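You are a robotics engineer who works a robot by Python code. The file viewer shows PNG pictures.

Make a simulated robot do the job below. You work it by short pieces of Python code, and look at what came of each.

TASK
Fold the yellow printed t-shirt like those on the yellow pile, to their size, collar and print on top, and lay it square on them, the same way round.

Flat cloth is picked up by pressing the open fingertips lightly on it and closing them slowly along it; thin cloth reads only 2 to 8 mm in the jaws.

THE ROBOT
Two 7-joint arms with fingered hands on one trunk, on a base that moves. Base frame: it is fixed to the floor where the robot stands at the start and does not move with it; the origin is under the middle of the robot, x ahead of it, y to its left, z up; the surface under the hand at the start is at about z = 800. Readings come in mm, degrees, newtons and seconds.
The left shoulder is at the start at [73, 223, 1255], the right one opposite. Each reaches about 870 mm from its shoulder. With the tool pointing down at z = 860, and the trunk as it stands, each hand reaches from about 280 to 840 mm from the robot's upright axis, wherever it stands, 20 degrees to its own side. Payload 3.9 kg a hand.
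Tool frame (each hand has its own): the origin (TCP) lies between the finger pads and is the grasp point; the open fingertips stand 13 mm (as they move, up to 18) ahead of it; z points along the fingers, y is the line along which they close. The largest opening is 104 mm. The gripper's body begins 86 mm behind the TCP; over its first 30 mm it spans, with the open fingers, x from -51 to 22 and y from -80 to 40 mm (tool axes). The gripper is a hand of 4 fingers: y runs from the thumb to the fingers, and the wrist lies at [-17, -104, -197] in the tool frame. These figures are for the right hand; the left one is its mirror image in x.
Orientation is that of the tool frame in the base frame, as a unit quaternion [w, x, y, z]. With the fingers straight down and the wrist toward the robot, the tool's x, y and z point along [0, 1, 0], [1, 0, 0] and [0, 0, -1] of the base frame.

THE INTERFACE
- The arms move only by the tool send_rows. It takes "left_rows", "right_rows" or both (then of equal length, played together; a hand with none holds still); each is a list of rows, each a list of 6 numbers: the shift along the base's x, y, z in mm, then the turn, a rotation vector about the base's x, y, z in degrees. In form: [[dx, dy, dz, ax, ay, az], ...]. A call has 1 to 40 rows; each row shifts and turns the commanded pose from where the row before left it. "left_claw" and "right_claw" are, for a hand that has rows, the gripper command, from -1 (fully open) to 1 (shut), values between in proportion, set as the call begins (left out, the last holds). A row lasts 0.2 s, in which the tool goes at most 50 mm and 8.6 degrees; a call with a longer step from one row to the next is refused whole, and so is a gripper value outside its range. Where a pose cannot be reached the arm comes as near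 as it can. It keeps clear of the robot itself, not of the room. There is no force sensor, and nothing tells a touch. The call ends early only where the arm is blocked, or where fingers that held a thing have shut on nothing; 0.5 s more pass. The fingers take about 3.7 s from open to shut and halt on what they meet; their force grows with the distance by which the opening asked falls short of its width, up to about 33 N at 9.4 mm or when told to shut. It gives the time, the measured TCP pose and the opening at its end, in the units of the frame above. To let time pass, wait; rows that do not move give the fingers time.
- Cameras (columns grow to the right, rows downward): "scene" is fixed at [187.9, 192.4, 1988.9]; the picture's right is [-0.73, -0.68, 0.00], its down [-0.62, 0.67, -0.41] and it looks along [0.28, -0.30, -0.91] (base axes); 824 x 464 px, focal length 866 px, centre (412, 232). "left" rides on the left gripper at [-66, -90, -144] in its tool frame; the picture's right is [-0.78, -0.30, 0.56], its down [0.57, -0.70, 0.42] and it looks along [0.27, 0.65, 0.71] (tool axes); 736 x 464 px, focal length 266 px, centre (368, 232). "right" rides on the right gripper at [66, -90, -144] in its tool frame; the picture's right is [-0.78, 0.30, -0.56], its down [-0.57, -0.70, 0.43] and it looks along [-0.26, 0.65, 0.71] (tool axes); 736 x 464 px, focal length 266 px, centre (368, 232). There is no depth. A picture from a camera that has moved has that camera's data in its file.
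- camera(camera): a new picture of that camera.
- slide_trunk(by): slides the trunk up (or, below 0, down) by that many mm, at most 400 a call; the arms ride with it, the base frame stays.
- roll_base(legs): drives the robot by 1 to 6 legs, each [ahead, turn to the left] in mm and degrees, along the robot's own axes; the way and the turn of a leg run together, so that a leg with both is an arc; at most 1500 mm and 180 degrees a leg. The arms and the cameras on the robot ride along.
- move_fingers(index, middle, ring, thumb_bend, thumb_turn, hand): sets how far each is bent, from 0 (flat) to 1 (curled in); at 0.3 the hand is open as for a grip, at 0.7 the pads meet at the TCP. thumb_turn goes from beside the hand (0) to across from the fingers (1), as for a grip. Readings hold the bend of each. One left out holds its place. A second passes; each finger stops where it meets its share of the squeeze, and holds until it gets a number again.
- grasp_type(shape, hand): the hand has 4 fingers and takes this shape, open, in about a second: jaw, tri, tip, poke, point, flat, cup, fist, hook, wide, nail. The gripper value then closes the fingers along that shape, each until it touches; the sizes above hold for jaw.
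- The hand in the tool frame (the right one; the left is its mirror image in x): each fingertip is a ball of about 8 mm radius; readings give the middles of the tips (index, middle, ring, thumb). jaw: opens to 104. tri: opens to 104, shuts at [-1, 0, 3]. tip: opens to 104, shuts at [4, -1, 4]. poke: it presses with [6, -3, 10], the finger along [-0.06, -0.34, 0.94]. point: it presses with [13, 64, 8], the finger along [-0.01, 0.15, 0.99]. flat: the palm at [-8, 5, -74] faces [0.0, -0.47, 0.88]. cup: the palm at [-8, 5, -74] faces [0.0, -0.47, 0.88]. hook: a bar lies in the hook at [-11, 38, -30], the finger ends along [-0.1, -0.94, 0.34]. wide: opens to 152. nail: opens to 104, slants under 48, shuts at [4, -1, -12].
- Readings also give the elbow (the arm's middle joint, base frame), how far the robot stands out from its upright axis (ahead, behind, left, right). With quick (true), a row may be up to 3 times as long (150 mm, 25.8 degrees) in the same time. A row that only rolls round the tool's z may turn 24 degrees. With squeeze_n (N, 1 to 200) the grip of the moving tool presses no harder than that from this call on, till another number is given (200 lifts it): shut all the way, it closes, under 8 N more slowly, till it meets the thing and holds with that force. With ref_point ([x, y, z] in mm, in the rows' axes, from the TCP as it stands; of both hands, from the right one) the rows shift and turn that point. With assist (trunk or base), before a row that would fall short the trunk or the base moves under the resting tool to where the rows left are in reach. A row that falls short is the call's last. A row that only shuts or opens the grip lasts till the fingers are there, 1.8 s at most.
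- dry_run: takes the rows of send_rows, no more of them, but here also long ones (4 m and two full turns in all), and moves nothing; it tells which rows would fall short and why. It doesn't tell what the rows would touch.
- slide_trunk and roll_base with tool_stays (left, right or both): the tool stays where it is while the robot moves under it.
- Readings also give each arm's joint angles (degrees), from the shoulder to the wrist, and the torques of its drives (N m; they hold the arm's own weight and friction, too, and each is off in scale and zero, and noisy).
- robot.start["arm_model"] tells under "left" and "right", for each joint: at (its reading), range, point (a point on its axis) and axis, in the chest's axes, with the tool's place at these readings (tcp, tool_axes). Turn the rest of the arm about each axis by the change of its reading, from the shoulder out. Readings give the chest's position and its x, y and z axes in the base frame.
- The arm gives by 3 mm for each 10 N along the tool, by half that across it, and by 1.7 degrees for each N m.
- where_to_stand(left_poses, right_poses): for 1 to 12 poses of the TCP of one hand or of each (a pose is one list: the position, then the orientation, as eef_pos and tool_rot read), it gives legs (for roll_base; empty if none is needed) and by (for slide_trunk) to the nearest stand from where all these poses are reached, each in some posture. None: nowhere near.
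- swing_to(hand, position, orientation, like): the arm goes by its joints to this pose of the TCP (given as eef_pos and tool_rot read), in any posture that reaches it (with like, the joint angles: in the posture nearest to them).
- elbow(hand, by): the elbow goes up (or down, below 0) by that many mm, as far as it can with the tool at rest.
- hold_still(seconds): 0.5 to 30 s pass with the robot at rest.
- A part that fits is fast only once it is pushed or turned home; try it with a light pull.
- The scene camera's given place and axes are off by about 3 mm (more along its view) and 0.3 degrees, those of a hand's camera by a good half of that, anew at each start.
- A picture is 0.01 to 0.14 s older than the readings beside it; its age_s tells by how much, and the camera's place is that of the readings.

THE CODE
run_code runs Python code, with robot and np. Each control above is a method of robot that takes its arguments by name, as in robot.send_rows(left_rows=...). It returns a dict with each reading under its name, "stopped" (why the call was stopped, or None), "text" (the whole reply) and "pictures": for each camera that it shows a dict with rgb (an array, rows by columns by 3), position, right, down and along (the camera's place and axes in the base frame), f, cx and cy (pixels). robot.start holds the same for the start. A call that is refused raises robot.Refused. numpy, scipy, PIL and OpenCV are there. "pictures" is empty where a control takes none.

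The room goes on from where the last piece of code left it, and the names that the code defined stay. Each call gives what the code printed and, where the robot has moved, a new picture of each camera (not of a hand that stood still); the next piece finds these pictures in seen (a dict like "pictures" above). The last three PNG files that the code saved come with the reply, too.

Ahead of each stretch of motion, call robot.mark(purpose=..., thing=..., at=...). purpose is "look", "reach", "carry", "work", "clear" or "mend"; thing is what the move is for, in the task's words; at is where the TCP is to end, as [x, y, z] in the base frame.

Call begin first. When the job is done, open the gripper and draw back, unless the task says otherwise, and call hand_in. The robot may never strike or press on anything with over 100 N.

Request:
begin()

```text
The code runs in /workdir/runs/start0.
time_s: 0.0
left_eef_pos: [424.2, 106.8, 1052.4]
left_tool_rot: [0.0, 0.705, 0.709, 0.0]
left_gripper_width: 103.6
left_shape: jaw
left_bend: [0.3, 0.3, 0.3, 0.3, 0.98]
left_fingertips: [[-11.6, 59.2, 3.0], [11.1, 60.0, 3.3], [34.8, 60.3, -0.3], [-0.6, -60.4, 1.4]]
left_joint angles: [8.1, 2.7, -33.2, 140.3, -16.2, -113.9, 26.5]
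left_joint torques: [10.41, -2.34, 1.12, 4.14, -0.49, 0.54, -0.06]
left_elbow: [136.2, 218.9, 970.9]
right_eef_pos: [538.7, -278.1, 1126.5]
right_tool_rot: [0.002, 0.705, 0.71, 0.002]
right_gripper_width: 103.6
right_shape: jaw
right_bend: [0.3, 0.3, 0.3, 0.3, 0.98]
right_fingertips: [[12.6, 59.3, 3.2], [-11.3, 60.2, 4.2], [-34.9, 58.5, 0.4], [-0.2, -59.4, 0.7]]
right_joint angles: [23.4, 73.9, -11.5, 130.4, 58.5, -82.7, 48.4]
right_joint torques: [8.14, 5.38, 11.81, 0.88, -1.46, 0.54, 0.03]
right_elbow: [169.9, -491.1, 1194.1]
trunk travel left (down, up): [-707.0, 233.0]
robot x, y, heading: [-0.7, 1.3, 0.0]
stands out: [620.0, 240.0, 290.0, 570.0]
chest position: [0.4, -0.1, 1254.4]
chest axes: [[1.0, 0.0, -0.0001], [0.0, 1.0, 0.0001], [0.0001, -0.0001, 1.0]]
at 0 s; pictures: scene, right, left
```

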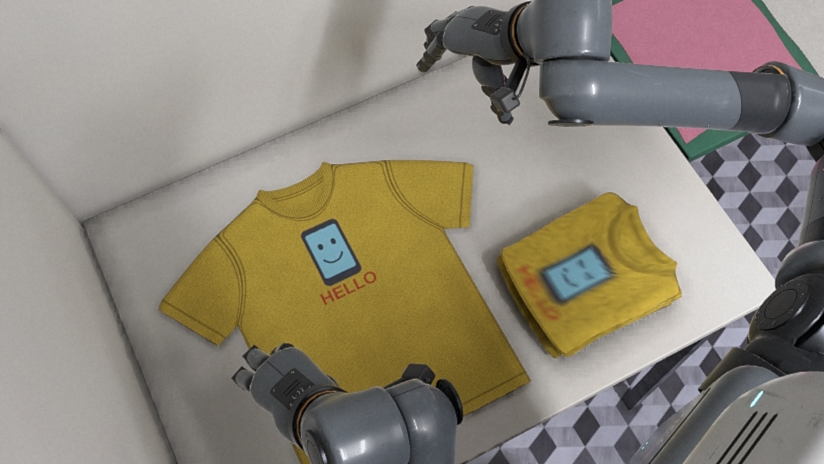

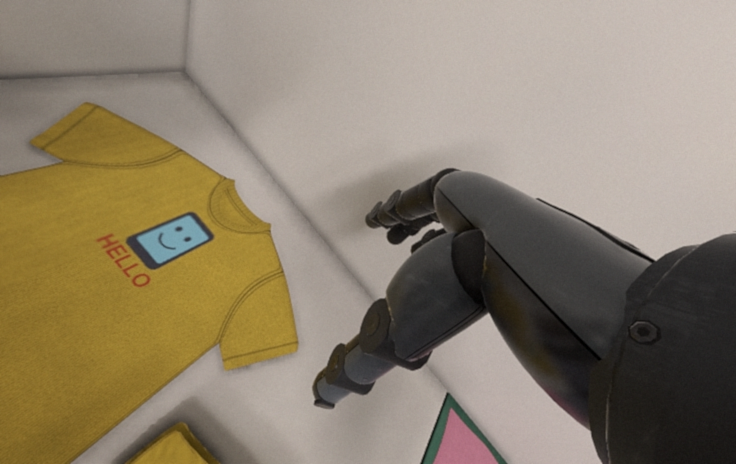

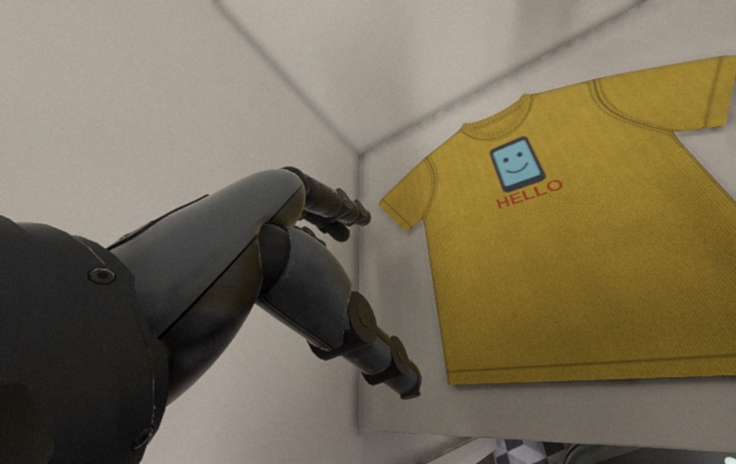

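```python
import numpy as np, cv2
from PIL import Image
print(robot.start.keys())
P0 = robot.start['pictures']
for k,v in P0.items():
    print(k, {a:(b if a!='rgb' else b.shape) for a,b in v.items()})
def proj(p, X):
    X=np.asarray(X,float)
    d=X-np.array(p['position'])
    z=d@np.array(p['along'])
    return np.stack([p['cx']+p['f']*(d@np.array(p['right']))/z, p['cy']+p['f']*(d@np.array(p['down']))/z],-1), z
def ray(p,u,v):
    return np.array(p['along'])+np.array(p['right'])*(u-p['cx'])/p['f']+np.array(p['down'])*(v-p['cy'])/p['f']
def back(p,u,v,z=800):
    r=ray(p,u,v); o=np.array(p['position'])
    return o+r*(z-o[2])/r[2]
def ortho(p,z=800,xr=(150,950),yr=(-550,650),s=1.0,grid=True):
    # image: up = +x, left = +y
    xs=np.arange(xr[1],xr[0],-1/s); ys=np.arange(yr[1],yr[0],-1/s)
    Y,X=np.meshgrid(ys,xs)
    uv,zz=proj(p,np.stack([X,Y,np.full_like(X,z)],-1))
    uv[zz<=0]=-10
    im=cv2.remap(p['rgb'],uv[...,0].astype(np.float32),uv[...,1].astype(np.float32),cv2.INTER_CUBIC)
    im=np.ascontiguousarray(im)
    if grid:
        ov=im.copy()
        for x in range(int(np.ceil(xr[0]/100)*100),xr[1],100):
            r=int((xr[1]-x)*s); cv2.line(ov,(0,r),(im.shape[1],r),(0,255,255),1); cv2.putText(im,str(x),(2,r-2),0,0.45,(255,0,0),1);cv2.putText(ov,str(x),(2,r-2),0,0.45,(255,0,0),1)
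        for y in range(int(np.ceil(yr[0]/100)*100),yr[1],100):
            c=int((yr[1]-y)*s); cv2.line(ov,(c,0),(c,im.shape[0]),(0,255,255),1); cv2.putText(im,str(y),(c+2,12),0,0.45,(255,0,0),1);cv2.putText(ov,str(y),(c+2,12),0,0.45,(255,0,0),1)
        im=cv2.addWeighted(im,0.65,ov,0.35,0)
    return im
for k in P0:
    Image.fromarray(ortho(P0[k])).save(f'o_{k}.png')
print(robot.start['arm_model'])
```

```text
dict_keys(['stopped', 'text', 'time_s', 'left_eef_pos', 'left_tool_rot', 'left_gripper_width', 'left_shape', 'left_bend', 'left_fingertips', 'left_joint angles', 'left_joint torques', 'left_elbow', 'right_eef_pos', 'right_tool_rot', 'right_gripper_width', 'right_shape', 'right_bend', 'right_fingertips', 'right_joint angles', 'right_joint torques', 'right_elbow', 'trunk travel left (down, up)', 'robot x, y, heading', 'stands out', 'chest position', 'chest axes', 'pictures', 'arm_model'])
scene {'position': array([ 187.9,  192.4, 1988.9]), 'right': array([-0.7312, -0.6822,  0.    ]), 'down': array([-0.6224,  0.667 , -0.4095]), 'along': array([ 0.2794, -0.2994, -0.9123]), 'f': 865.8, 'cx': 412.0, 'cy': 232.0, 'age_s': 0.048, 'rgb': (464, 824, 3)}
right {'position': array([ 447.6, -212.2, 1269.5]), 'right': array([ 0.2979, -0.7739,  0.5589]), 'down': array([-0.6956, -0.5769, -0.4282]), 'along': array([ 0.6538, -0.2612, -0.7102]), 'f': 266.5, 'cx': 368.0, 'cy': 232.0, 'age_s': 0.029, 'rgb': (464, 736, 3)}
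left {'position': array([ 335. ,   40.6, 1196.2]), 'right': array([-0.2931, -0.7771, -0.557 ]), 'down': array([-0.7033,  0.5699, -0.425 ]), 'along': array([ 0.6476,  0.2672, -0.7135]), 'f': 266.5, 'cx': 368.0, 'cy': 232.0, 'age_s': 0.018, 'rgb': (464, 736, 3)}
{'left': {'at': [8.1, 2.75, -33.23, 140.33, -16.18, -113.88, 26.5], 'range': [[-66.0, 170.0], [-23.0, 147.0], [-147.0, 147.0], [2.0, 144.0], [-164.0, 164.0], [-115.0, 115.0], [-172.0, 172.0]], 'point': [[69.8, 153.7, 0.1], [72.7, 223.1, 0.3], [84.6, 227.0, -85.6], [136.3, 218.8, -283.4], [202.3, 162.0, -211.2], [319.2, 123.1, -5.5], [352.4, 123.3, -49.4]], 'axis': [[0.0, -0.9554, -0.2954], [0.99, -0.0416, 0.1348], [-0.1366, -0.0449, 0.9896], [-0.572, -0.812, -0.1158], [-0.4111, 0.406, -0.8162], [-0.3516, -0.8967, -0.269], [-0.6025, -0.0031, 0.7981]], 'slides': [False, False, False, False, False, False, False], 'tcp': [423.9, 106.9, -202.0], 'tool_axes': [[-0.0051, 1.0, 0.0001], [1.0, 0.0051, 0.0009], [0.0009, 0.0001, -1.0]]}, 'right': {'at': [23.38, 73.94, -11.48, 130.37, 58.47, -82.73, 48.45], 'range': [[-66.0, 170.0], [-23.0, 147.0], [-147.0, 147.0], [2.0, 144.0], [-164.0, 164.0], [-115.0, 115.0], [-172.0, 172.0]], 'point': [[69.8, -153.4, 0.1], [78.0, -222.4, 1.7], [96.9, -304.6, -18.5], [169.7, -491.3, -60.0], [258.1, -428.0, -29.0], [432.8, -295.6, 68.1], [466.2, -295.3, 24.4]], 'axis': [[0.0, -0.9553, 0.2956], [-0.9178, -0.1173, -0.3793], [0.2176, -0.9477, -0.2334], [-0.1427, -0.2675, 0.9529], [0.5946, 0.7465, 0.2986], [0.5998, -0.6592, 0.4535], [0.6064, 0.0047, -0.7952]], 'slides': [False, False, False, False, False, False, False], 'tcp': [538.3, -278.0, -127.8], 'tool_axes': [[-0.0072, 1.0, 0.0004], [1.0, 0.0072, 0.0057], [0.0057, 0.0004, -1.0]]}}
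at 0 s; pictures: o_scene.png, o_right.png, o_left.png
```

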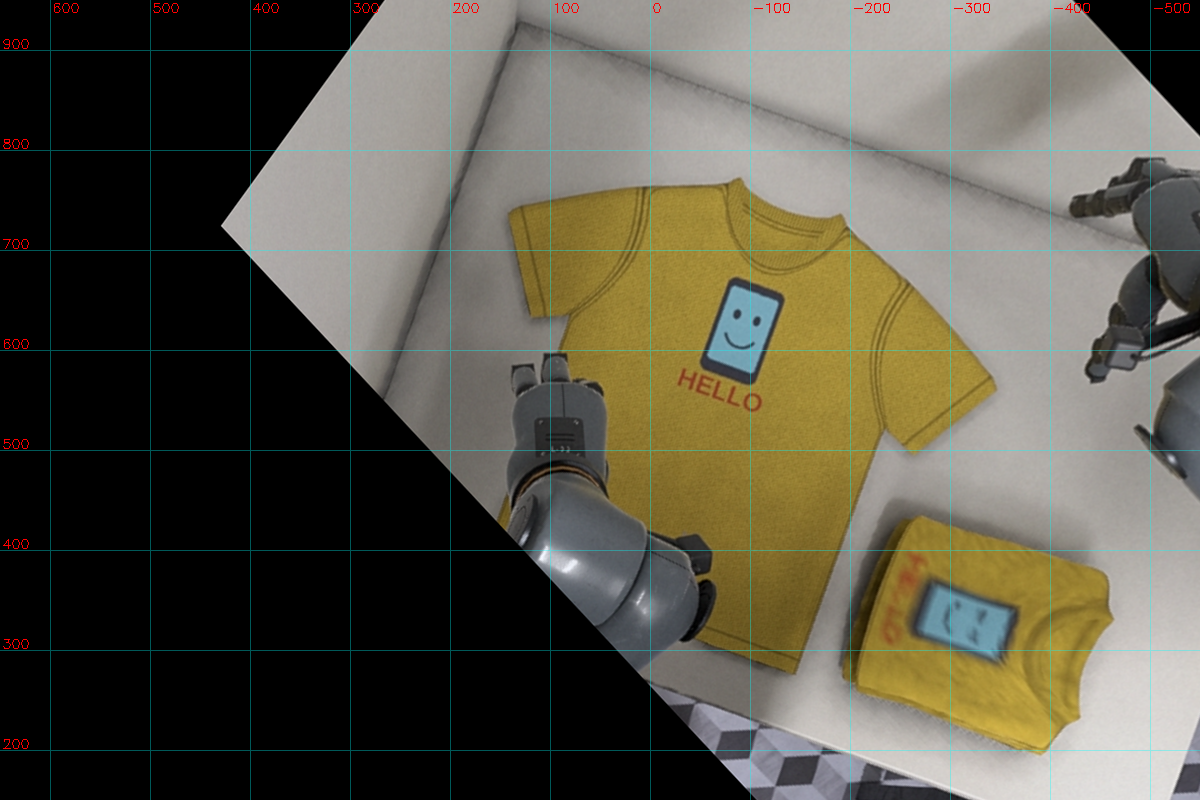

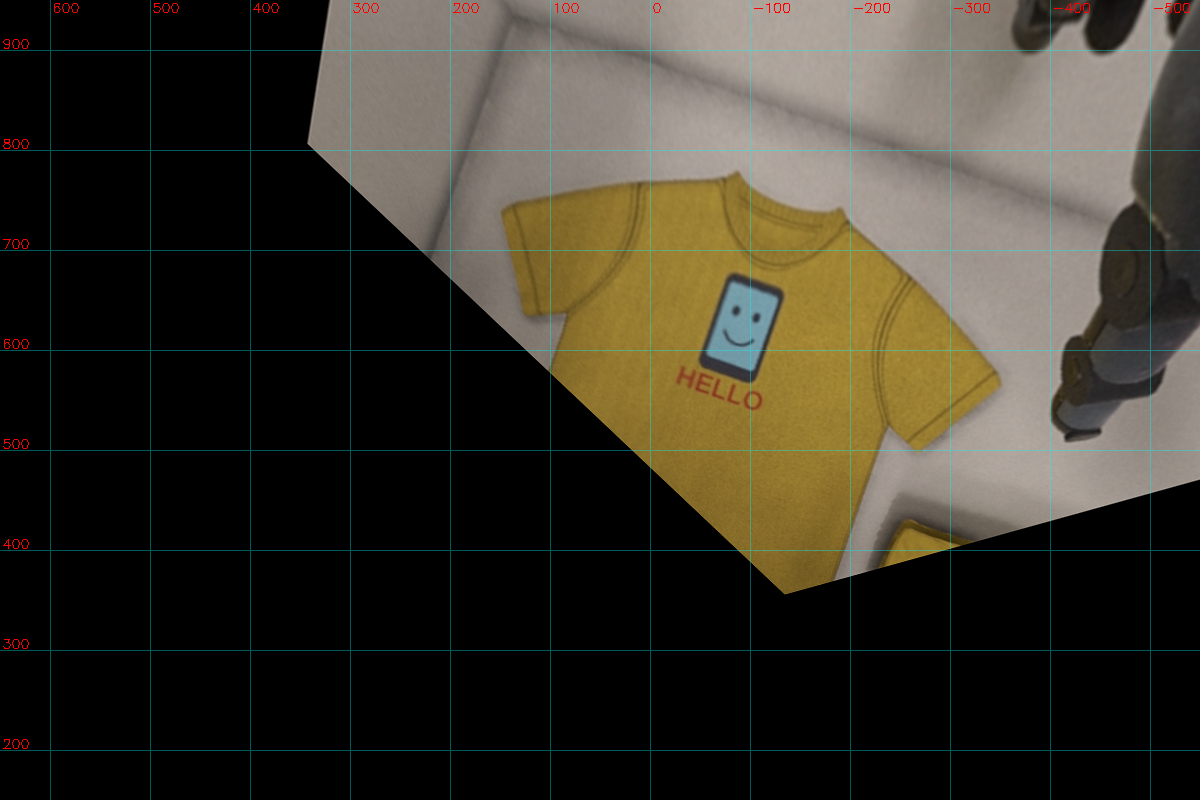

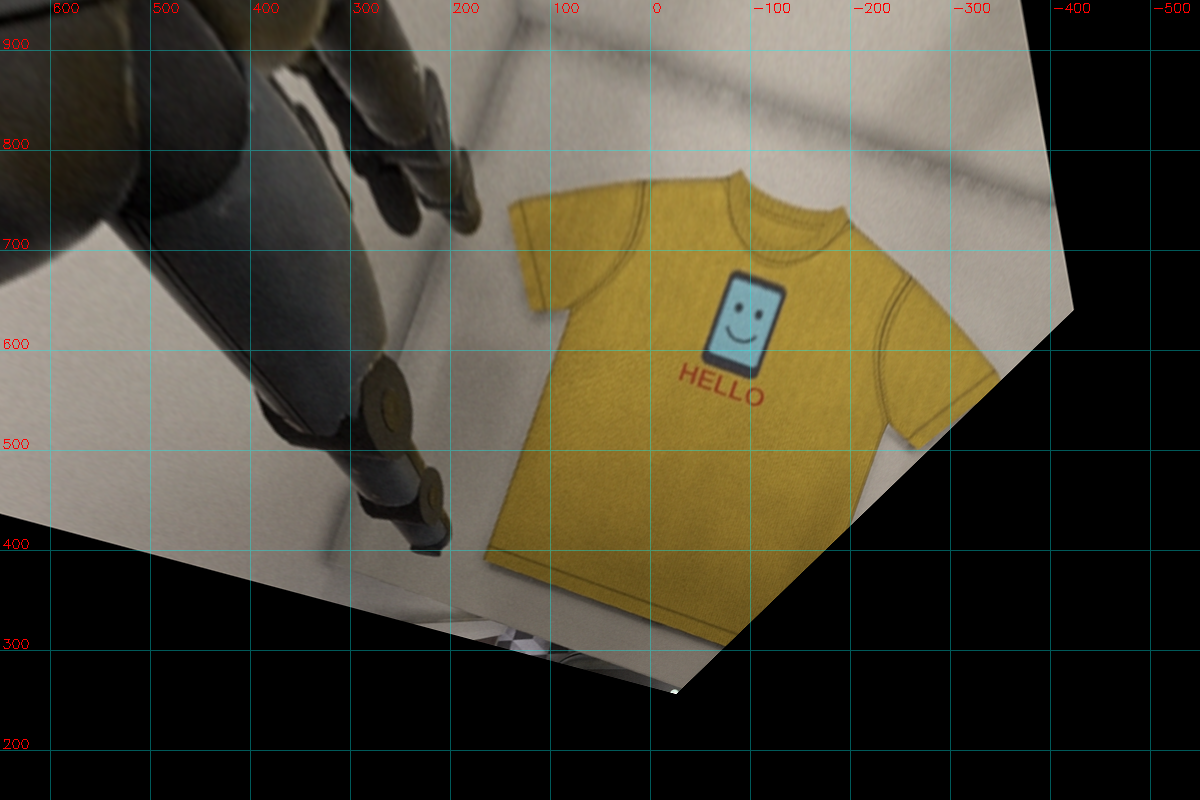

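```python
def crop(p,box,s=4,name='c.png'):
    im=Image.fromarray(p['rgb'] if isinstance(p,dict) else p).crop(box)
    im=im.resize((im.width*s,im.height*s),Image.LANCZOS); im.save(name)
crop(P0['scene'],(470,170,710,380),5,'c1.png')
crop(P0['right'],(90,380,280,464),6,'c2.png')
crop(P0['scene'],(140,130,560,464),3,'c3.png')
```

```text
at 0 s; pictures: c1.png, c2.png, c3.png
```

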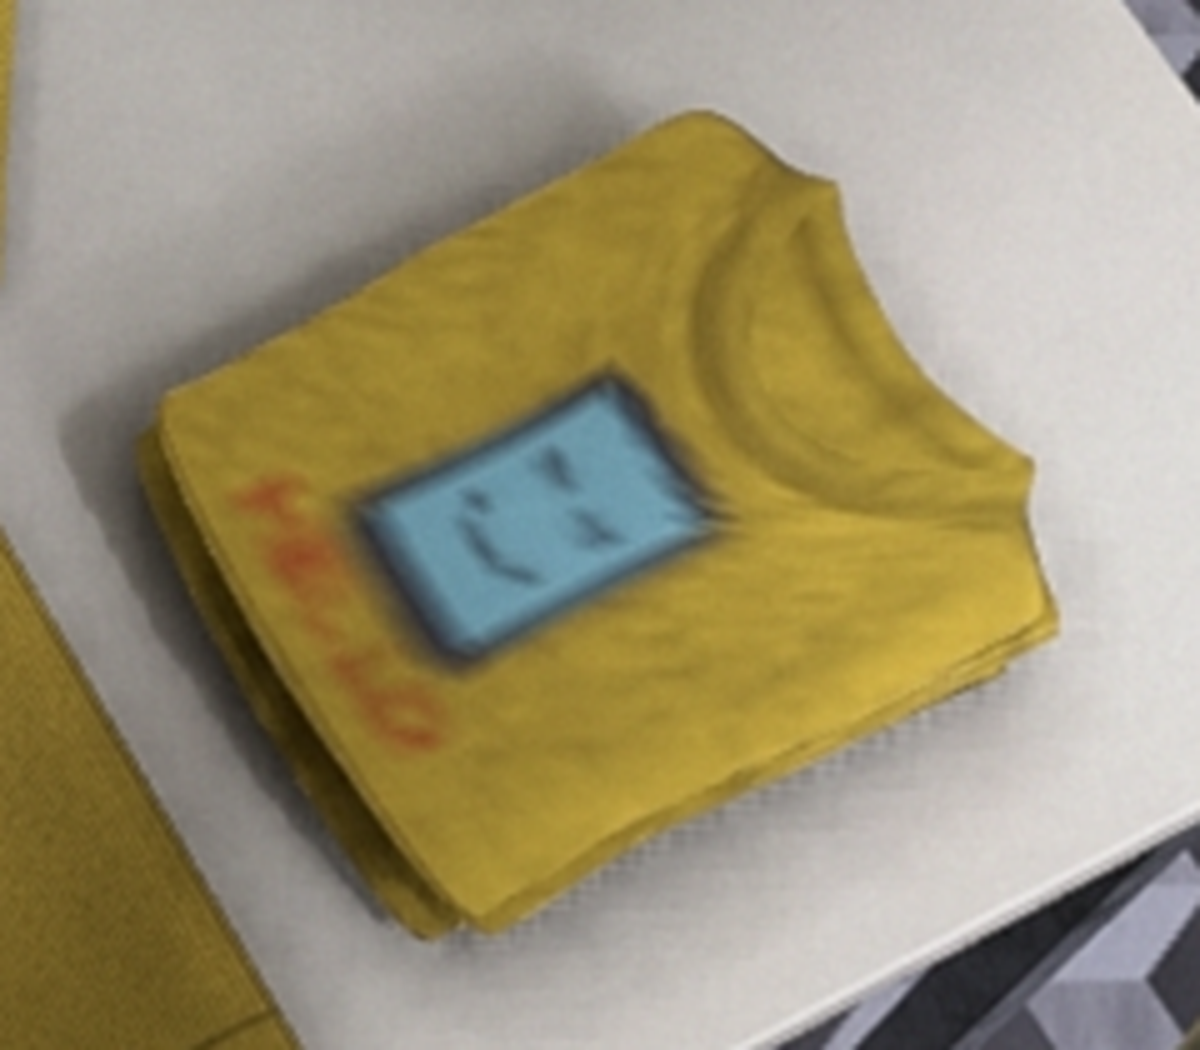

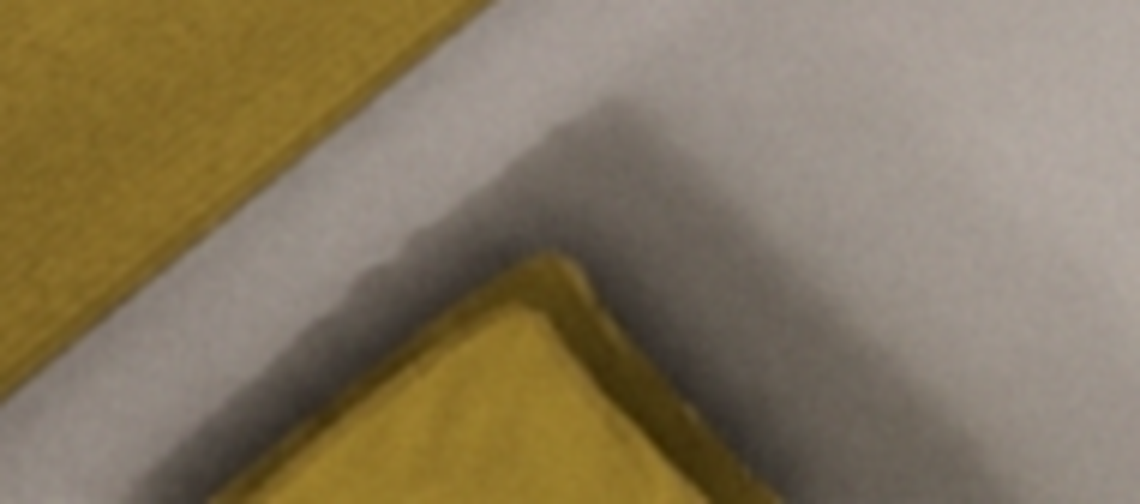

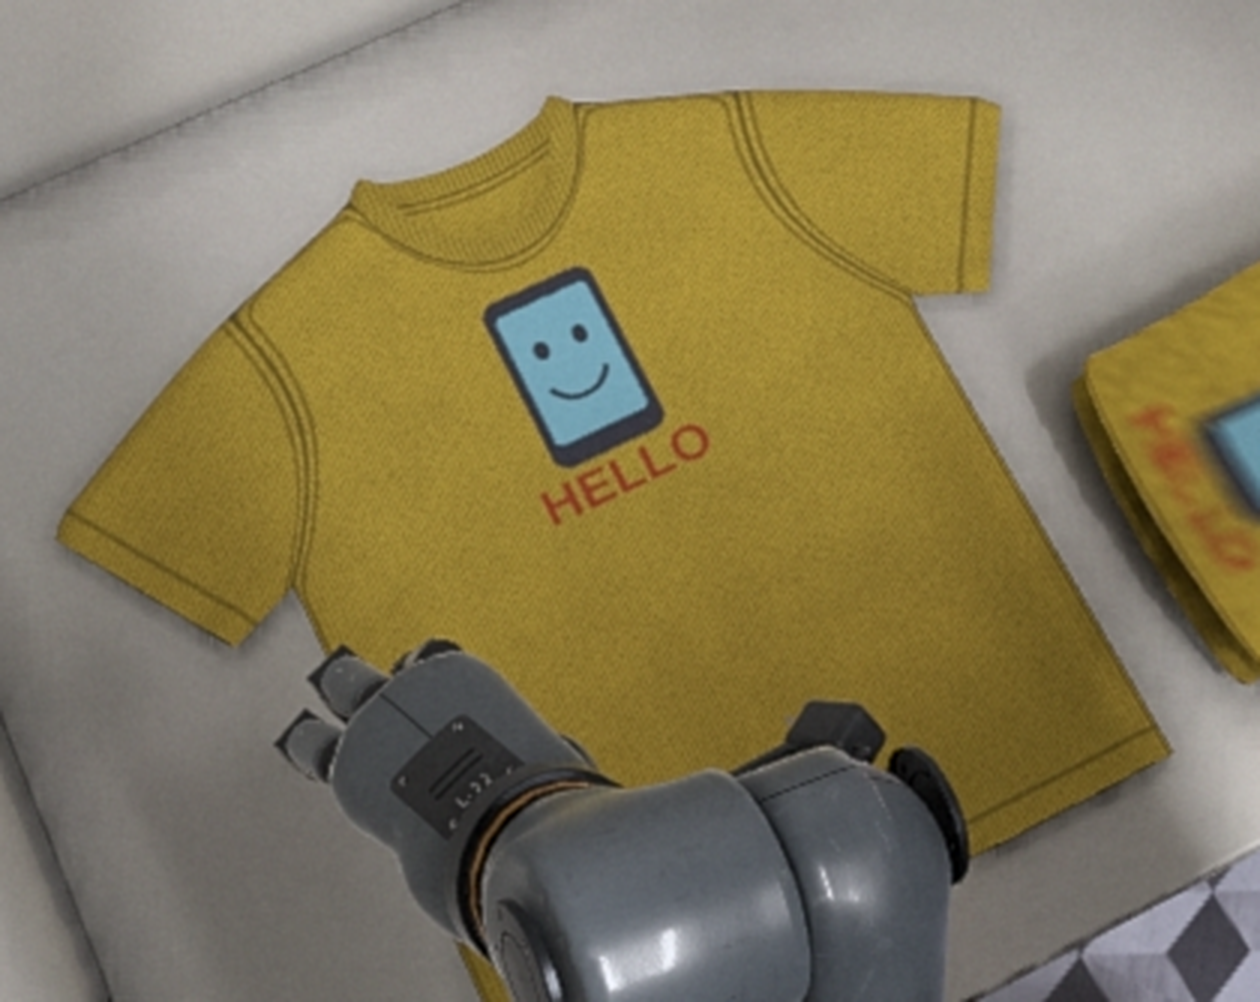

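```python
def tri(obs):
    A=np.zeros((3,3)); b=np.zeros(3)
    for p,(u,v) in obs:
        r=ray(p,u,v); r/=np.linalg.norm(r); M=np.eye(3)-np.outer(r,r); A+=M; b+=M@np.array(p['position'])
    X=np.linalg.solve(A,b)
    return X,[np.round(proj(p,X)[0]-np.array(uv),1) for p,uv in obs]
# dense match through orthos: shift between cameras for patches, at several heights
def gray(im): return cv2.GaussianBlur(im.astype(np.float32),(0,0),1.0)
def shift(pa,pb,c,z,h=35):
    a=ortho(pa,z,(c[0]-h,c[0]+h),(c[1]-h,c[1]+h),2,False)
    b=ortho(pb,z,(c[0]-h-15,c[0]+h+15),(c[1]-h-15,c[1]+h+15),2,False)
    r=cv2.matchTemplate(gray(b),gray(a),cv2.TM_CCOEFF_NORMED)
    i,j=np.unravel_index(r.argmax(),r.shape)
    return np.array([c[0]-(i-30)/2,c[1]-(j-30)/2]),r.max()
for name,c in dict(phone=(620,-92),hello=(560,-70),colL=(755,-88),colR=(722,-190),slL=(725,125),pitR=(525,-245),slR=(570,-320),pitL=(645,95)).items():
    obs=[(P0['scene'],proj(P0['scene'],[*c,803])[0])]
    for k in ('left','right'):
        cc,s=shift(P0['scene'],P0[k],c,803)
        if s>0.75: obs.append((P0[k],proj(P0[k],[*cc,803])[0]))
    print(name,len(obs),tri(obs) if len(obs)>1 else None, tri(obs[1:])[0] if len(obs)==3 else '')
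print('pile top corner',tri([(P0['scene'],(503,249)),(P0['right'],(176.7,430.5))]))
print('pile low corner',tri([(P0['scene'],(497.5,258)),(P0['right'],(182,422.5))]))
crop(P0['scene'],(560,240,824,464),4,'c1.png')
crop(P0['left'],(340,340,736,464),3,'c2.png')
```

```text
phone 3 (array([621.56725001, -92.59063582, 805.01707893]), [array([-0.6, -1.5]), array([0.7, 0.7]), array([-0.9, -0. ])]) [622.90149606 -93.11140327 804.8431086 ]
hello 3 (array([561.76243076, -70.6745647 , 804.69931015]), [array([-0.6, -1.5]), array([0.8, 1.1]), array([-0.8, -0.2])]) [562.72513423 -71.19917445 805.2797393 ]
colL 3 (array([755.46002283, -87.92115854, 806.76980796]), [array([-0.6, -1.3]), array([0.2, 0.1]), array([-1. ,  0.4])]) [758.27113071 -88.27140992 805.00422148]
colR 3 (array([ 724.26585149, -190.31461434,  805.15273283]), [array([-1. , -1.7]), array([ 0.7, -0. ]), array([-1.3,  0.5])]) [ 728.38956063 -191.51022756  802.18933865]
slL 3 (array([723.38204603, 124.19083472, 808.27802287]), [array([ 0.2, -0.9]), array([-0.5,  0.5]), array([0. , 0.3])]) [722.18225443 122.71519692 810.31190029]
pitR 3 (array([ 529.23691939, -247.9127398 ,  799.91286421]), [array([-0.9, -2.1]), array([2.9, 1.5]), array([-1. , -0.7])]) [ 530.862728   -248.80330713  800.24823036]
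slR 2 (array([ 581.77228134, -333.53470502,  771.04172434]), [array([-0.8, -0.4]), array([-0.3,  0.8])]) 
pitL 3 (array([644.74393629,  94.18775844, 807.04852765]), [array([-0. , -1.2]), array([0. , 0.8]), array([-0.3, -0.2])]) [644.39906234  93.00172032 808.75692179]
pile top corner (array([ 424.3975804 , -252.36422053,  845.44775851]), [array([-0.1, -0. ]), array([-0. ,  0.1])])
pile low corner (array([ 430.96586143, -256.75209687,  793.03654818]), [array([ 0.6, -0. ]), array([-0.1, -0.9])])
at 0 s; pictures: c1.png, c2.png
```

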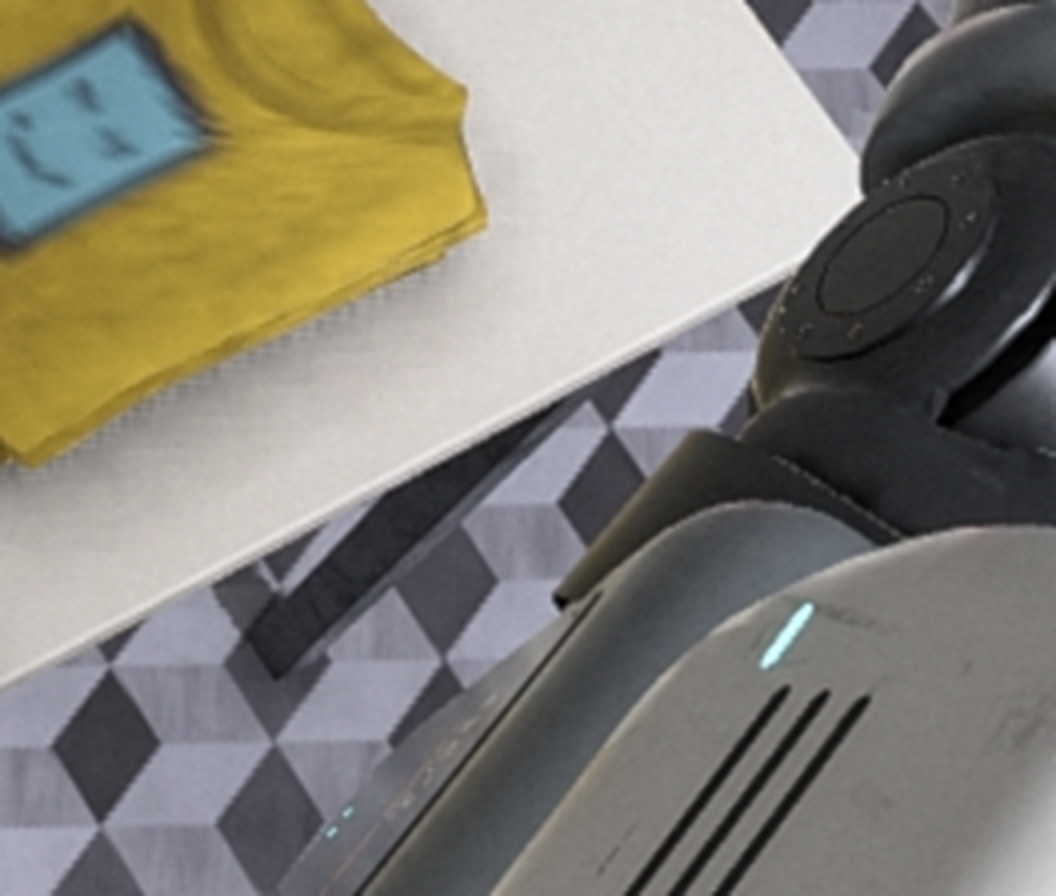

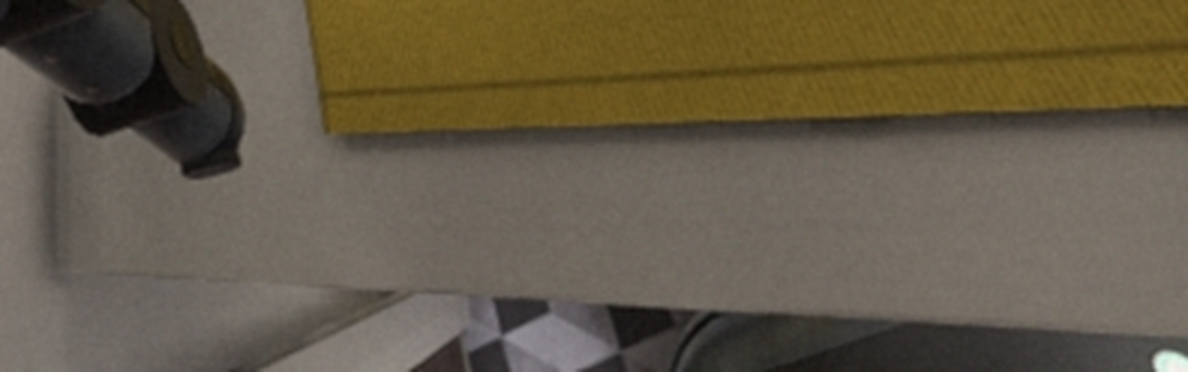

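```python
TH=np.radians(-19.7)
U=np.array([np.cos(TH),np.sin(TH),0]); V=np.array([-np.sin(TH),np.cos(TH),0]); Z=np.array([0,0,1.])
O=np.array([333.5,9.5,0])
def W(u,v,z): return O+np.asarray(u)[...,None]*U+np.asarray(v)[...,None]*V+np.asarray(z)[...,None]*Z
def S(X): 
    d=np.asarray(X,float)-O; return np.stack([d@U,d@V,d[...,2]],-1)
def orth(p,z=805,ur=(-80,540),vr=(-500,340),s=1.5,grid=50):
    us=np.arange(ur[1],ur[0],-1/s); vs=np.arange(vr[1],vr[0],-1/s)
    Vv,Uu=np.meshgrid(vs,us)
    uv,zz=proj(p,W(Uu,Vv,np.full_like(Uu,z))); uv[zz<=0]=-10
    im=np.ascontiguousarray(cv2.remap(p['rgb'],uv[...,0].astype(np.float32),uv[...,1].astype(np.float32),cv2.INTER_CUBIC))
    if grid:
        ov=im.copy()
        for x in range(int(np.ceil(ur[0]/grid)*grid),ur[1],grid):
            r=int(round((ur[1]-x)*s)); cv2.line(ov,(0,r),(im.shape[1],r),(0,255,255),1)
        for y in range(int(np.ceil(vr[0]/grid)*grid),vr[1],grid):
            c=int(round((vr[1]-y)*s)); cv2.line(ov,(c,0),(c,im.shape[0]),(0,255,255),1)
        im=cv2.addWeighted(im,0.75,ov,0.25,0)
        for x in range(int(np.ceil(ur[0]/grid)*grid),ur[1],grid): cv2.putText(im,str(x),(2,int((ur[1]-x)*s)-2),0,0.45,(255,0,0),1)
        for y in range(int(np.ceil(vr[0]/grid)*grid),vr[1],grid): cv2.putText(im,str(y),(int((vr[1]-y)*s)+2,12),0,0.45,(255,0,0),1)
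    return im
def sv(im,n): Image.fromarray(im).save(n)
sv(orth(P0['scene']),'a.png'); sv(orth(P0['left']),'b.png')
sv(orth(P0['scene'],840,(-40,240),(-460,-140),3.5),'c.png')
print('robot',S([0,0,0]))
# floor view of the base from the left camera
for uv in [(565,463),(575,445),(640,449),(735,460)]: print(uv,[np.round(back(P0['left'],*uv,z)) for z in (100,300)])
print('leg foot',S(back(P0['scene'],630,408,0)))
```

```text
robot [-310.77802174 -121.36523886    0.        ]
(565, 463) [array([204., 178., 100.]), array([228., 153., 300.])]
(575, 445) [array([230., 128., 100.]), array([249., 112., 300.])]
(640, 449) [array([184.,  -1., 100.]), array([212.,   7., 300.])]
(735, 460) [array([ 122., -147.,  100.]), array([ 161., -113.,  300.])]
leg foot [ -31.47499031 -529.10828462    0.        ]
at 0 s; pictures: a.png, b.png, c.png
```

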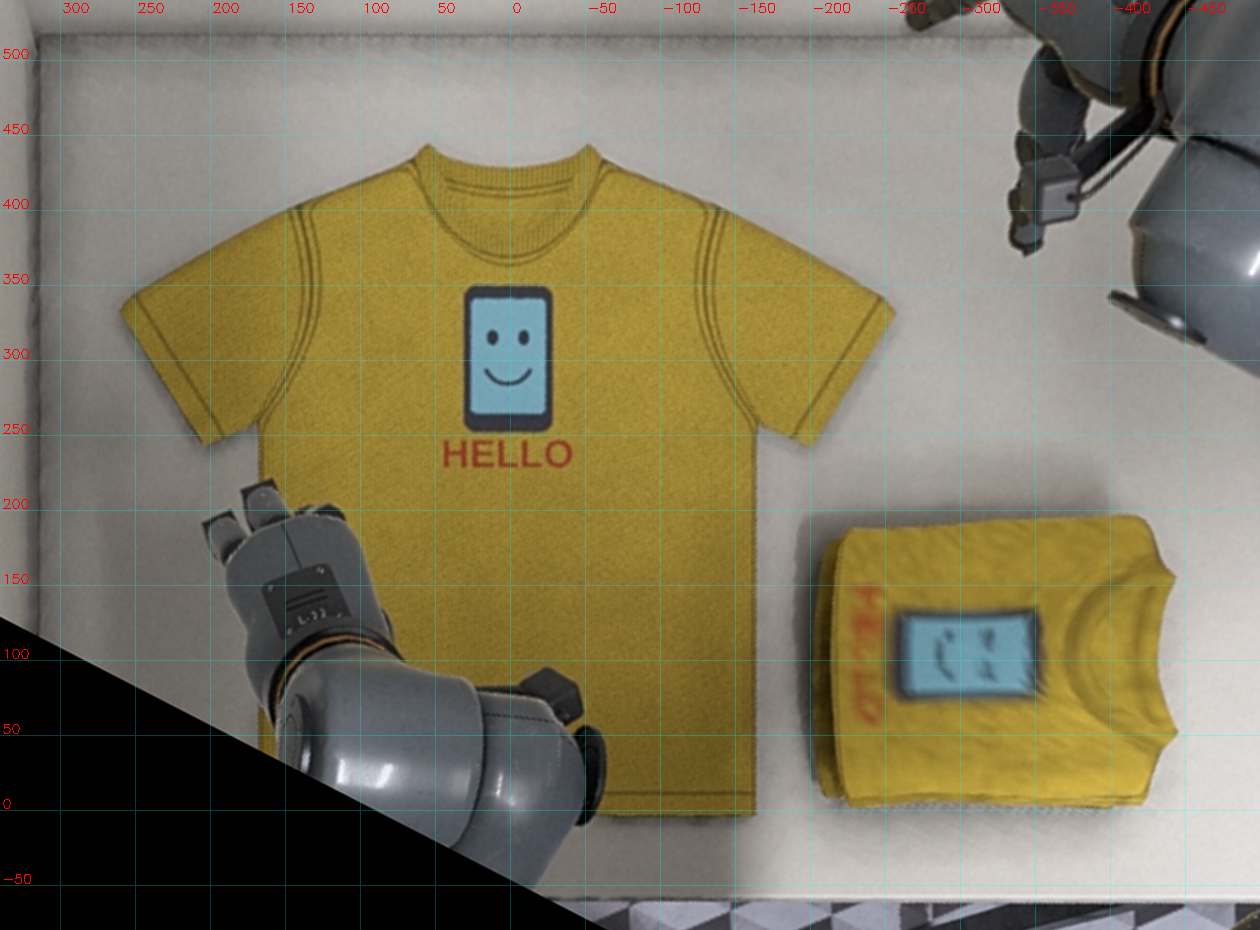

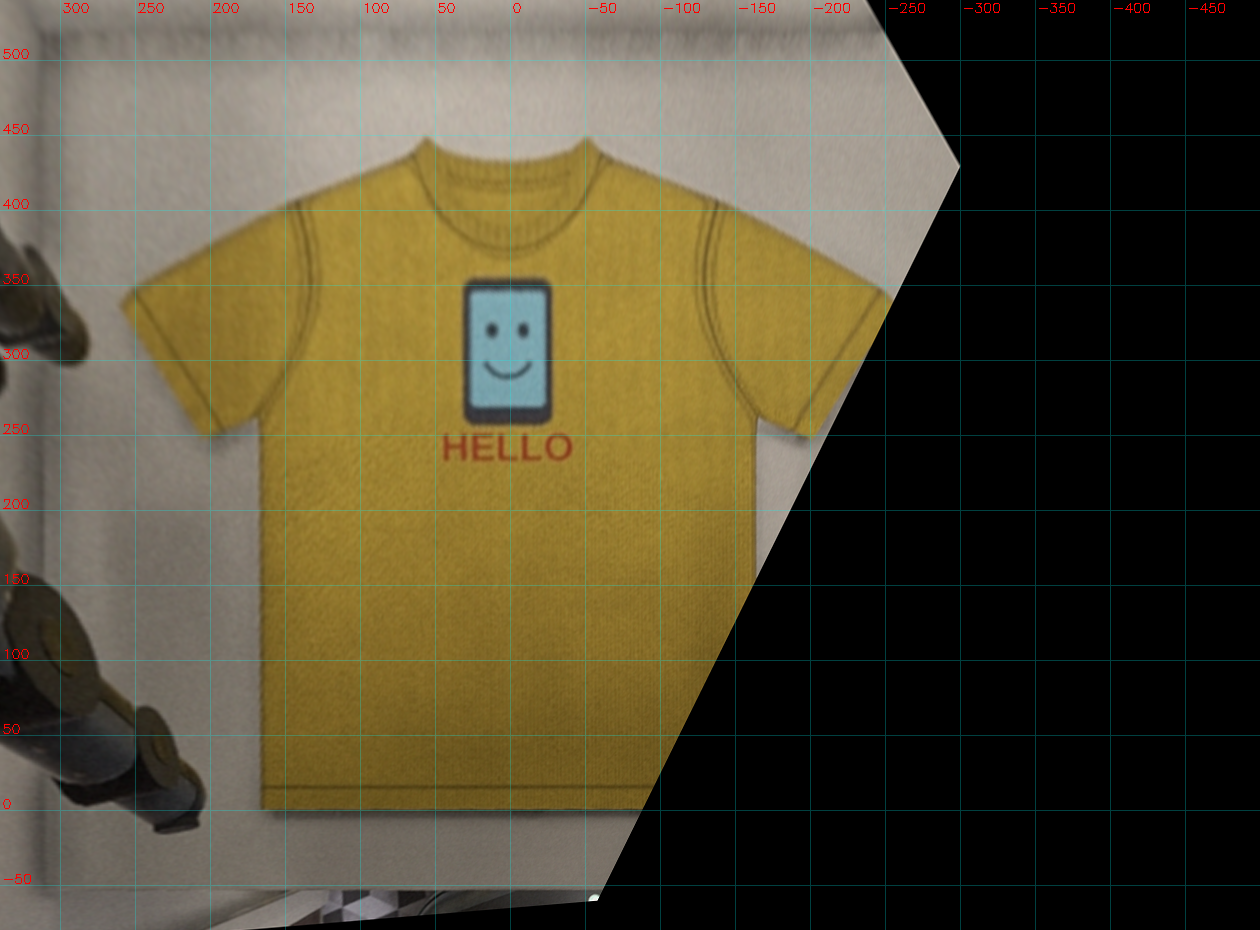

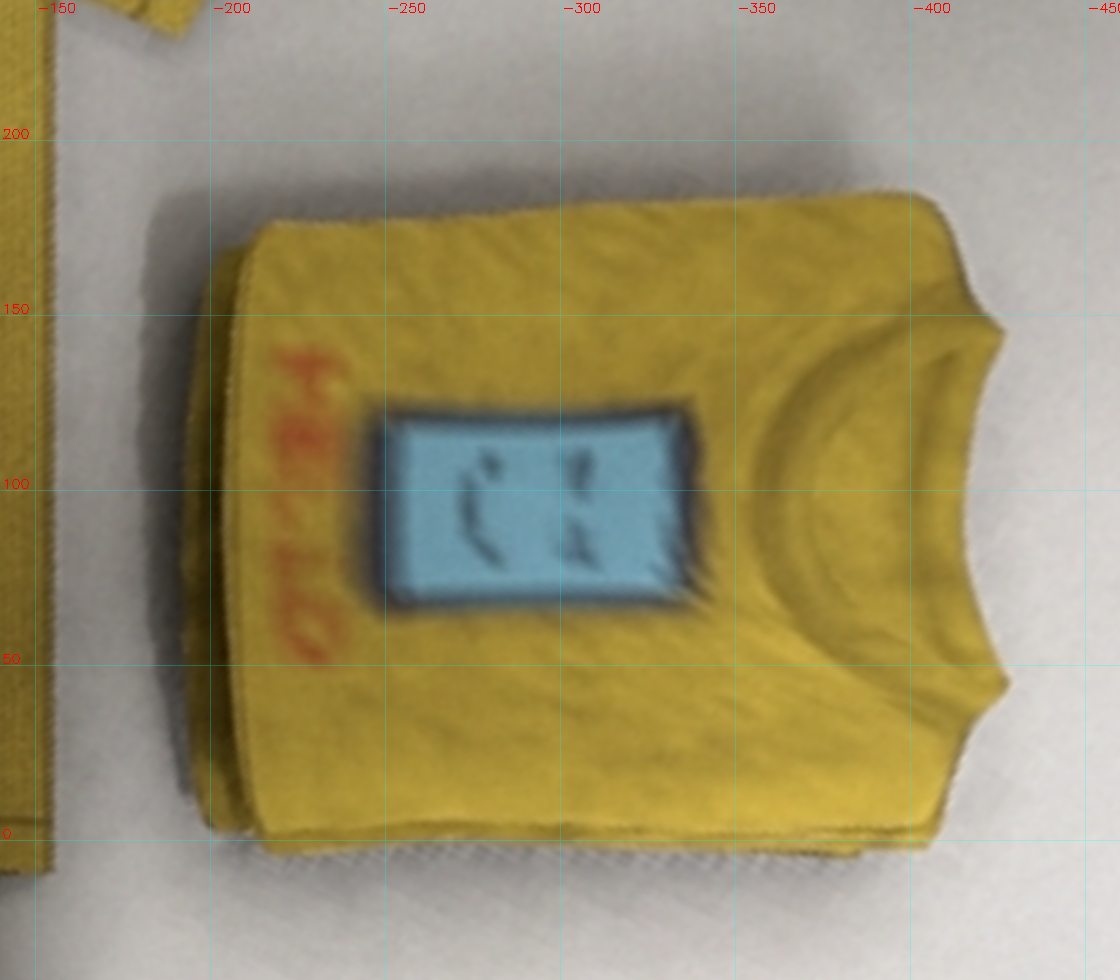

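```python
from scipy.spatial.transform import Rotation as Rot
from scipy.optimize import least_squares
AM=robot.start['arm_model']
def rod(a,t):
    K=np.array([[0,-a[2],a[1]],[a[2],0,-a[0]],[-a[1],a[0],0]]); return np.eye(3)+np.sin(t)*K+(1-np.cos(t))*K@K
def fk(h,q):
    m=AM[h]; R=np.eye(3); t=np.zeros(3); pts=[]; axs=[]
    for i in range(7):
        a=np.array(m['axis'][i]); a=a/np.linalg.norm(a); p=np.array(m['point'][i])
        pts.append(R@p+t); axs.append(R@a)
        Ri=rod(a,np.radians(q[i]-m['at'][i])); t=t+R@(p-Ri@p); R=R@Ri
    return R@np.array(m['tcp'])+t, R@np.array(m['tool_axes']).T, np.array(pts), np.array(axs)
def ik(h,p,R,q0,w=0.02):
    rg=np.array(AM[h]['range']); lo=rg[:,0]+3; hi=rg[:,1]-3
    q0=np.clip(q0,lo+.1,hi-.1)
    def f(q):
        x,Rq,_,_=fk(h,q); return np.r_[x-p,200*Rot.from_matrix(Rq@R.T).as_rotvec(),w*(q-q0)]
    def J(q):
        x,Rq,pts,axs=fk(h,q); k=np.pi/180
        return np.vstack([np.cross(axs,x-pts).T*k,200*axs.T*k,w*np.eye(7)])
    r=least_squares(f,q0,J,bounds=(lo,hi),max_nfev=60)
    return r.x,np.linalg.norm(r.fun[:6])
def toolR(yaw,fwd=0,lean=0):
    # yaw: direction of tool y from the table's u axis; fwd: fingers tipped toward +u; lean: fingers tipped toward +v
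    y=np.cos(np.radians(yaw))*U+np.sin(np.radians(yaw))*V; z=-Z; x=np.cross(y,z)
    return rod(U,np.radians(lean))@rod(V,-np.radians(fwd))@np.stack([x,y,z],1)
def quat(R):
    q=Rot.from_matrix(R).as_quat(); return [q[3],q[0],q[1],q[2]]
def Rq(q): return Rot.from_quat([q[1],q[2],q[3],q[0]]).as_matrix()
print(S(O+toolR(90,20,10)[:,2]))
def chest(bu,bv,hd,zc=1254.4):
    return W(bu,bv,zc), rod(Z,np.radians(hd)+TH)
rng=np.random.default_rng(0)
def best(h,P,R,C,n=5):
    c,Rc=C; rg=np.array(AM[h]['range']); out=[]
    for i in range(n):
        q0=np.array(AM[h]['at']) if i==0 else np.array([40,45,0,80,0,-30,0])+rng.normal(0,1,7)*[20,20,30,20,60,30,70]
        q,e=ik(h,Rc.T@(P-c),Rc.T@R,q0)
        el=S(c+Rc@fk(h,q)[2][3])
        out.append((round(e,0),np.round(q),np.round(el)))
        if e<1: break
    return min(out,key=lambda t:t[0])
C0=chest(-311,-121,19.7)
for h,u in (('right',400),('left',400),('left',20),('right',20)):
  for yaw in (90,-90):
    for fwd in ((0,20) if u>100 else (0,)):
        print(h,u,yaw,fwd,[best(h,W(u,v,z),toolR(yaw,fwd),C0)[0] for v,z in ((-90,812),(92,812),(70,970),(-70,970))])
```

```text
[ 0.34202014  0.16317591 -0.92541658]
right 400 90 0 [np.float64(0.0), np.float64(32.0), np.float64(0.0), np.float64(0.0)]
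right 400 90 20 [np.float64(0.0), np.float64(0.0), np.float64(0.0), np.float64(0.0)]
right 400 -90 0 [np.float64(19.0), np.float64(88.0), np.float64(51.0), np.float64(0.0)]
right 400 -90 20 [np.float64(0.0), np.float64(64.0), np.float64(21.0), np.float64(0.0)]
left 400 90 0 [np.float64(105.0), np.float64(70.0), np.float64(42.0), np.float64(70.0)]
left 400 90 20 [np.float64(75.0), np.float64(34.0), np.float64(2.0), np.float64(34.0)]
left 400 -90 0 [np.float64(89.0), np.float64(85.0), np.float64(56.0), np.float64(57.0)]
left 400 -90 20 [np.float64(50.0), np.float64(46.0), np.float64(11.0), np.float64(13.0)]
left 20 90 0 [np.float64(7.0), np.float64(0.0), np.float64(16.0), np.float64(51.0)]
left 20 -90 0 [np.float64(0.0), np.float64(0.0), np.float64(0.0), np.float64(0.0)]
right 20 90 0 [np.float64(0.0), np.float64(0.0), np.float64(0.0), np.float64(0.0)]
right 20 -90 0 [np.float64(18.0), np.float64(64.0), np.float64(33.0), np.float64(75.0)]
at 0 s; pictures: none, as the robot has not moved
```

```python
def manifold(h,P,R,C,n=25):
    c,Rc=C; out=[]
    for i in range(n):
        q0=np.array([30,45,0,90,0,-40,0])+rng.normal(0,1,7)*[30,35,40,20,60,30,70]
        q,e=ik(h,Rc.T@(P-c),Rc.T@R,q0,0.01)
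        if e<1: out.append(np.r_[S(c+Rc@fk(h,q)[2][3]),q])
    out=np.array(out)
    return out[np.argsort(out[:,2])] if len(out) else out
np.set_printoptions(suppress=True,linewidth=170,precision=1)
for zc in (1254,1180):
    C=chest(-311,-121,19.7,zc)
    print('zc',zc)
    for v,z in ((-90,815),(65,975),(75,815),(-85,965)):
        m=manifold('left',W(25,v,z),toolR(-90),C)
        print(' L',v,z,len(m), np.round(m[0]) if len(m) else '',np.round(m[-1]) if len(m) else '')
    for v in (-90,70,92):
        print(' R',v,[(f,best('right',W(395,v,812),toolR(90,f),C)[0]) for f in (0,5,10,15)])
```

```text
zc 1254
 L -90 815 22 [-291.  114.  965.    1.    2.  -44.  109.   36.  -90.  -59.] [ -81.  285. 1182.   69.   34. -104.   94.  -71.   27.  121.]
 L 65 975 23 [-256.  217.  989.   13.   18.  -19.  130.   67. -112.  -48.] [-168.  353. 1375.  106.   66. -130.  118.  -26.   33.   84.]
 L 75 815 19 [-302.  125.  964.   -1.    3.  -18.  111.   41. -106.  -79.] [ -51.  251. 1337.  103.   34. -138.  101. -161.  -23. -128.]
 L -85 965 23 [-245.   93.  973.    8.   -5.  -40.  125.   39. -112.  -45.] [ -72.  159. 1457.  129.   26. -123.  116. -161.  -16.  -97.]
 R -90 [(0, np.float64(0.0)), (5, np.float64(0.0)), (10, np.float64(0.0)), (15, np.float64(0.0))]
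 R 70 [(0, np.float64(22.0)), (5, np.float64(12.0)), (10, np.float64(2.0)), (15, np.float64(0.0))]
 R 92 [(0, np.float64(29.0)), (5, np.float64(19.0)), (10, np.float64(9.0)), (15, np.float64(0.0))]
zc 1180
 L -90 815 20 [-285.   61.  896.   -1.   -8.  -40.  116.   28. -105.  -59.] [-106.  310. 1100.   64.   40.  -86.  102.  -84.   43.  133.]
 L 65 975 16 [-216.  260.  949.   23.   25.  -16.  134.   81. -112.  -35.] [-216.  393. 1210.   71.   74.  -76.  116.  -57.   58.  114.]
 L 75 815 22 [-289.  153.  894.    3.    7.  -19.  121.   50. -112.  -67.] [ -75.  248. 1330.  116.   38. -140.  110. -161.  -25. -123.]
 L -85 965 23 [-183.  149.  924.   24.    3.  -37.  130.   56. -112.  -27.] [-137.   70. 1450.  153.   18. -136.  113. -125.  -37. -117.]
 R -90 [(0, np.float64(0.0)), (5, np.float64(0.0)), (10, np.float64(0.0)), (15, np.float64(0.0))]
 R 70 [(0, np.float64(4.0)), (5, np.float64(0.0)), (10, np.float64(0.0)), (15, np.float64(0.0))]
 R 92 [(0, np.float64(11.0)), (5, np.float64(1.0)), (10, np.float64(0.0)), (15, np.float64(0.0))]
at 0 s; pictures: none, as the robot has not moved
```

```python
from scipy.spatial.transform import Slerp
last=robot.start
CMD={h:(np.array(last[h+'_eef_pos']),Rq(last[h+'_tool_rot'])) for h in ('left','right')}
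def rows_from(start,poses):
    p,R=start; out=[]
    for P,Q in poses:
        out.append([float(x) for x in np.r_[P-p,np.degrees(Rot.from_matrix(Q@R.T).as_rotvec())]]); p,R=P,Q
    return out
def ease(n,k=1.0):
    t=np.arange(1,n+1)/n; return (1-k)*t+k*(1-np.cos(np.pi*t))/2
def seg(a,b,n,k=0.0):
    sl=Slerp([0,1],Rot.from_matrix([a[1],b[1]])); 
    return [(a[0]+(b[0]-a[0])*t,sl(min(t,1)).as_matrix()) for t in ease(n,k)]
def via(a,pts,ns):
    out=[]
    for b,n in zip(pts,ns): out+=seg(a,b,n); a=b
    return out
def rep(r):
    print('t',r['time_s'],'stopped',r['stopped'],'chest z',r['chest position'][2],'base',r['robot x, y, heading'])
    for h in ('left','right'):
        p=np.array(r[h+'_eef_pos']); R=Rq(r[h+'_tool_rot'])
        tips=np.array(r[h+'_fingertips'])@R.T+p
        print(h,'tcp',S(p),'err',S(O+p-CMD[h][0]),'w',r[h+'_gripper_width'],'elbow',np.round(S(r[h+'_elbow'])),'tipz',tips[:,2])
        print('   q',r[h+'_joint angles'],'tq',r[h+'_joint torques'],'bend',r[h+'_bend'])
LOG=[]
def go(L=None,R=None,show=True,**kw):
    global last
    a={}
    if L: a['left_rows']=rows_from(CMD['left'],L)
    if R: a['right_rows']=rows_from(CMD['right'],R)
    r=robot.send_rows(**a,**kw); last=r; LOG.append(r)
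    if L: CMD['left']=L[-1]
    if R: CMD['right']=R[-1]
    if show or r['stopped']: rep(r)
    return r
def dry(L=None,R=None):
    a={}
    if L: a['left_rows']=rows_from(CMD['left'],L)
    if R: a['right_rows']=rows_from(CMD['right'],R)
    r=robot.dry_run(**a); print(r['text']); return r
RL=toolR(-90); RR=toolR(90)
L=via(CMD['left'],[(W(25,-90,850),RL),(W(25,-90,812),RL),(W(25,60,965),RL),(W(25,-110,815),RL)],[15,2,6,6])
R=via(CMD['right'],[(W(395,-90,850),RR),(W(395,-90,812),RR),(W(395,60,975),RR),(W(395,-110,815),RR)],[15,2,6,6])
r=dry(L,R); print(r.keys())
```

```text
every row is in reach
left fingertips at the last pose, as now bent (base frame): [[288.0, -154.0, 812.0], [310.0, -163.0, 811.0], [332.0, -171.0, 815.0], [340.0, -46.0, 814.0]]
right fingertips at the last pose, as now bent (base frame): [[676.0, -169.0, 813.0], [698.0, -175.0, 812.0], [721.0, -184.0, 816.0], [648.0, -285.0, 815.0]]
dict_keys(['stopped', 'text', 'every row is in reach', 'left fingertips at the last pose, as now bent (base frame)', 'right fingertips at the last pose, as now bent (base frame)', 'pictures'])
at 0 s; pictures: scene
```

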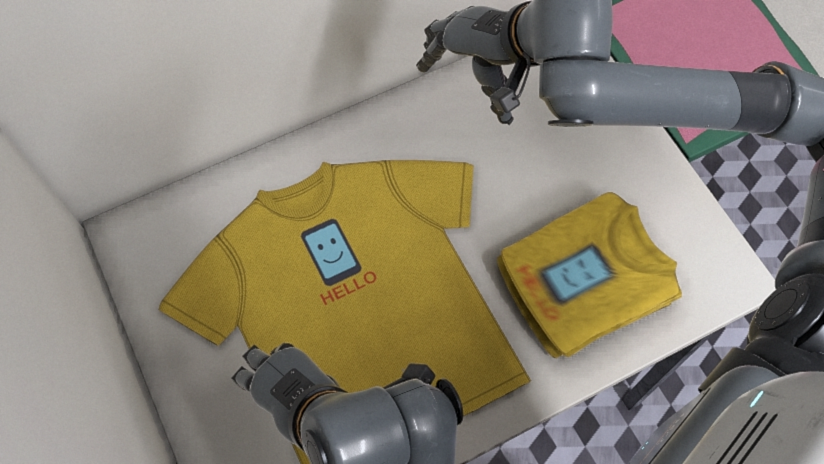

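```python
VR=-90.5; UL=25; UR=395
robot.mark(purpose='reach',thing='yellow t-shirt, right side fold line',at=[float(x) for x in W(UR,VR,815)])
La=seg(CMD['left'],(W(UL,VR,845),RL),16); Ra=seg(CMD['right'],(W(UR,VR,845),RR),16)
r=go(La[:9],Ra[:9],left_claw=-0.25,right_claw=-0.25)
print(r['left_fingertips'],r['right_fingertips'])
```

```text
t 2.5 stopped None chest z 1254.0 base [-0.7, 1.3, 0.0]
left tcp [ 36.8   2.5 935. ] err [-0.2 -0.1 -0.7] w 65.3 elbow [-326.  179.  971.] tipz [930.9 931.7 934.7 932.7]
   q [-1.1, 16.8, -40.9, 136.7, 21.2, -87.3, -9.7] tq [8.04, -2.03, 2.46, 5.91, -0.37, 0.61, -0.03] bend [0.45, 0.45, 0.45, 0.45, 0.99]
right tcp [ 348.5 -139.4  968.6] err [-0.6 -0.3  0.4] w 65.8 elbow [  46. -467. 1134.] tipz [964.  965.5 967.8 966. ]
   q [30.5, 58.1, -30.0, 103.1, 68.2, -60.9, -4.0] tq [10.24, 5.4, 12.98, 3.03, -0.97, 0.82, 0.09] bend [0.45, 0.45, 0.45, 0.44, 0.99]
[[-9.9, 40.1, 4.1], [11.4, 40.0, 3.4], [32.4, 40.6, 0.5], [-0.4, -41.7, 2.3]] [[10.1, 39.6, 4.5], [-11.5, 40.2, 3.0], [-33.1, 39.6, 0.7], [-0.7, -41.3, 2.7]]
at 2 s; pictures: scene, right, left
```

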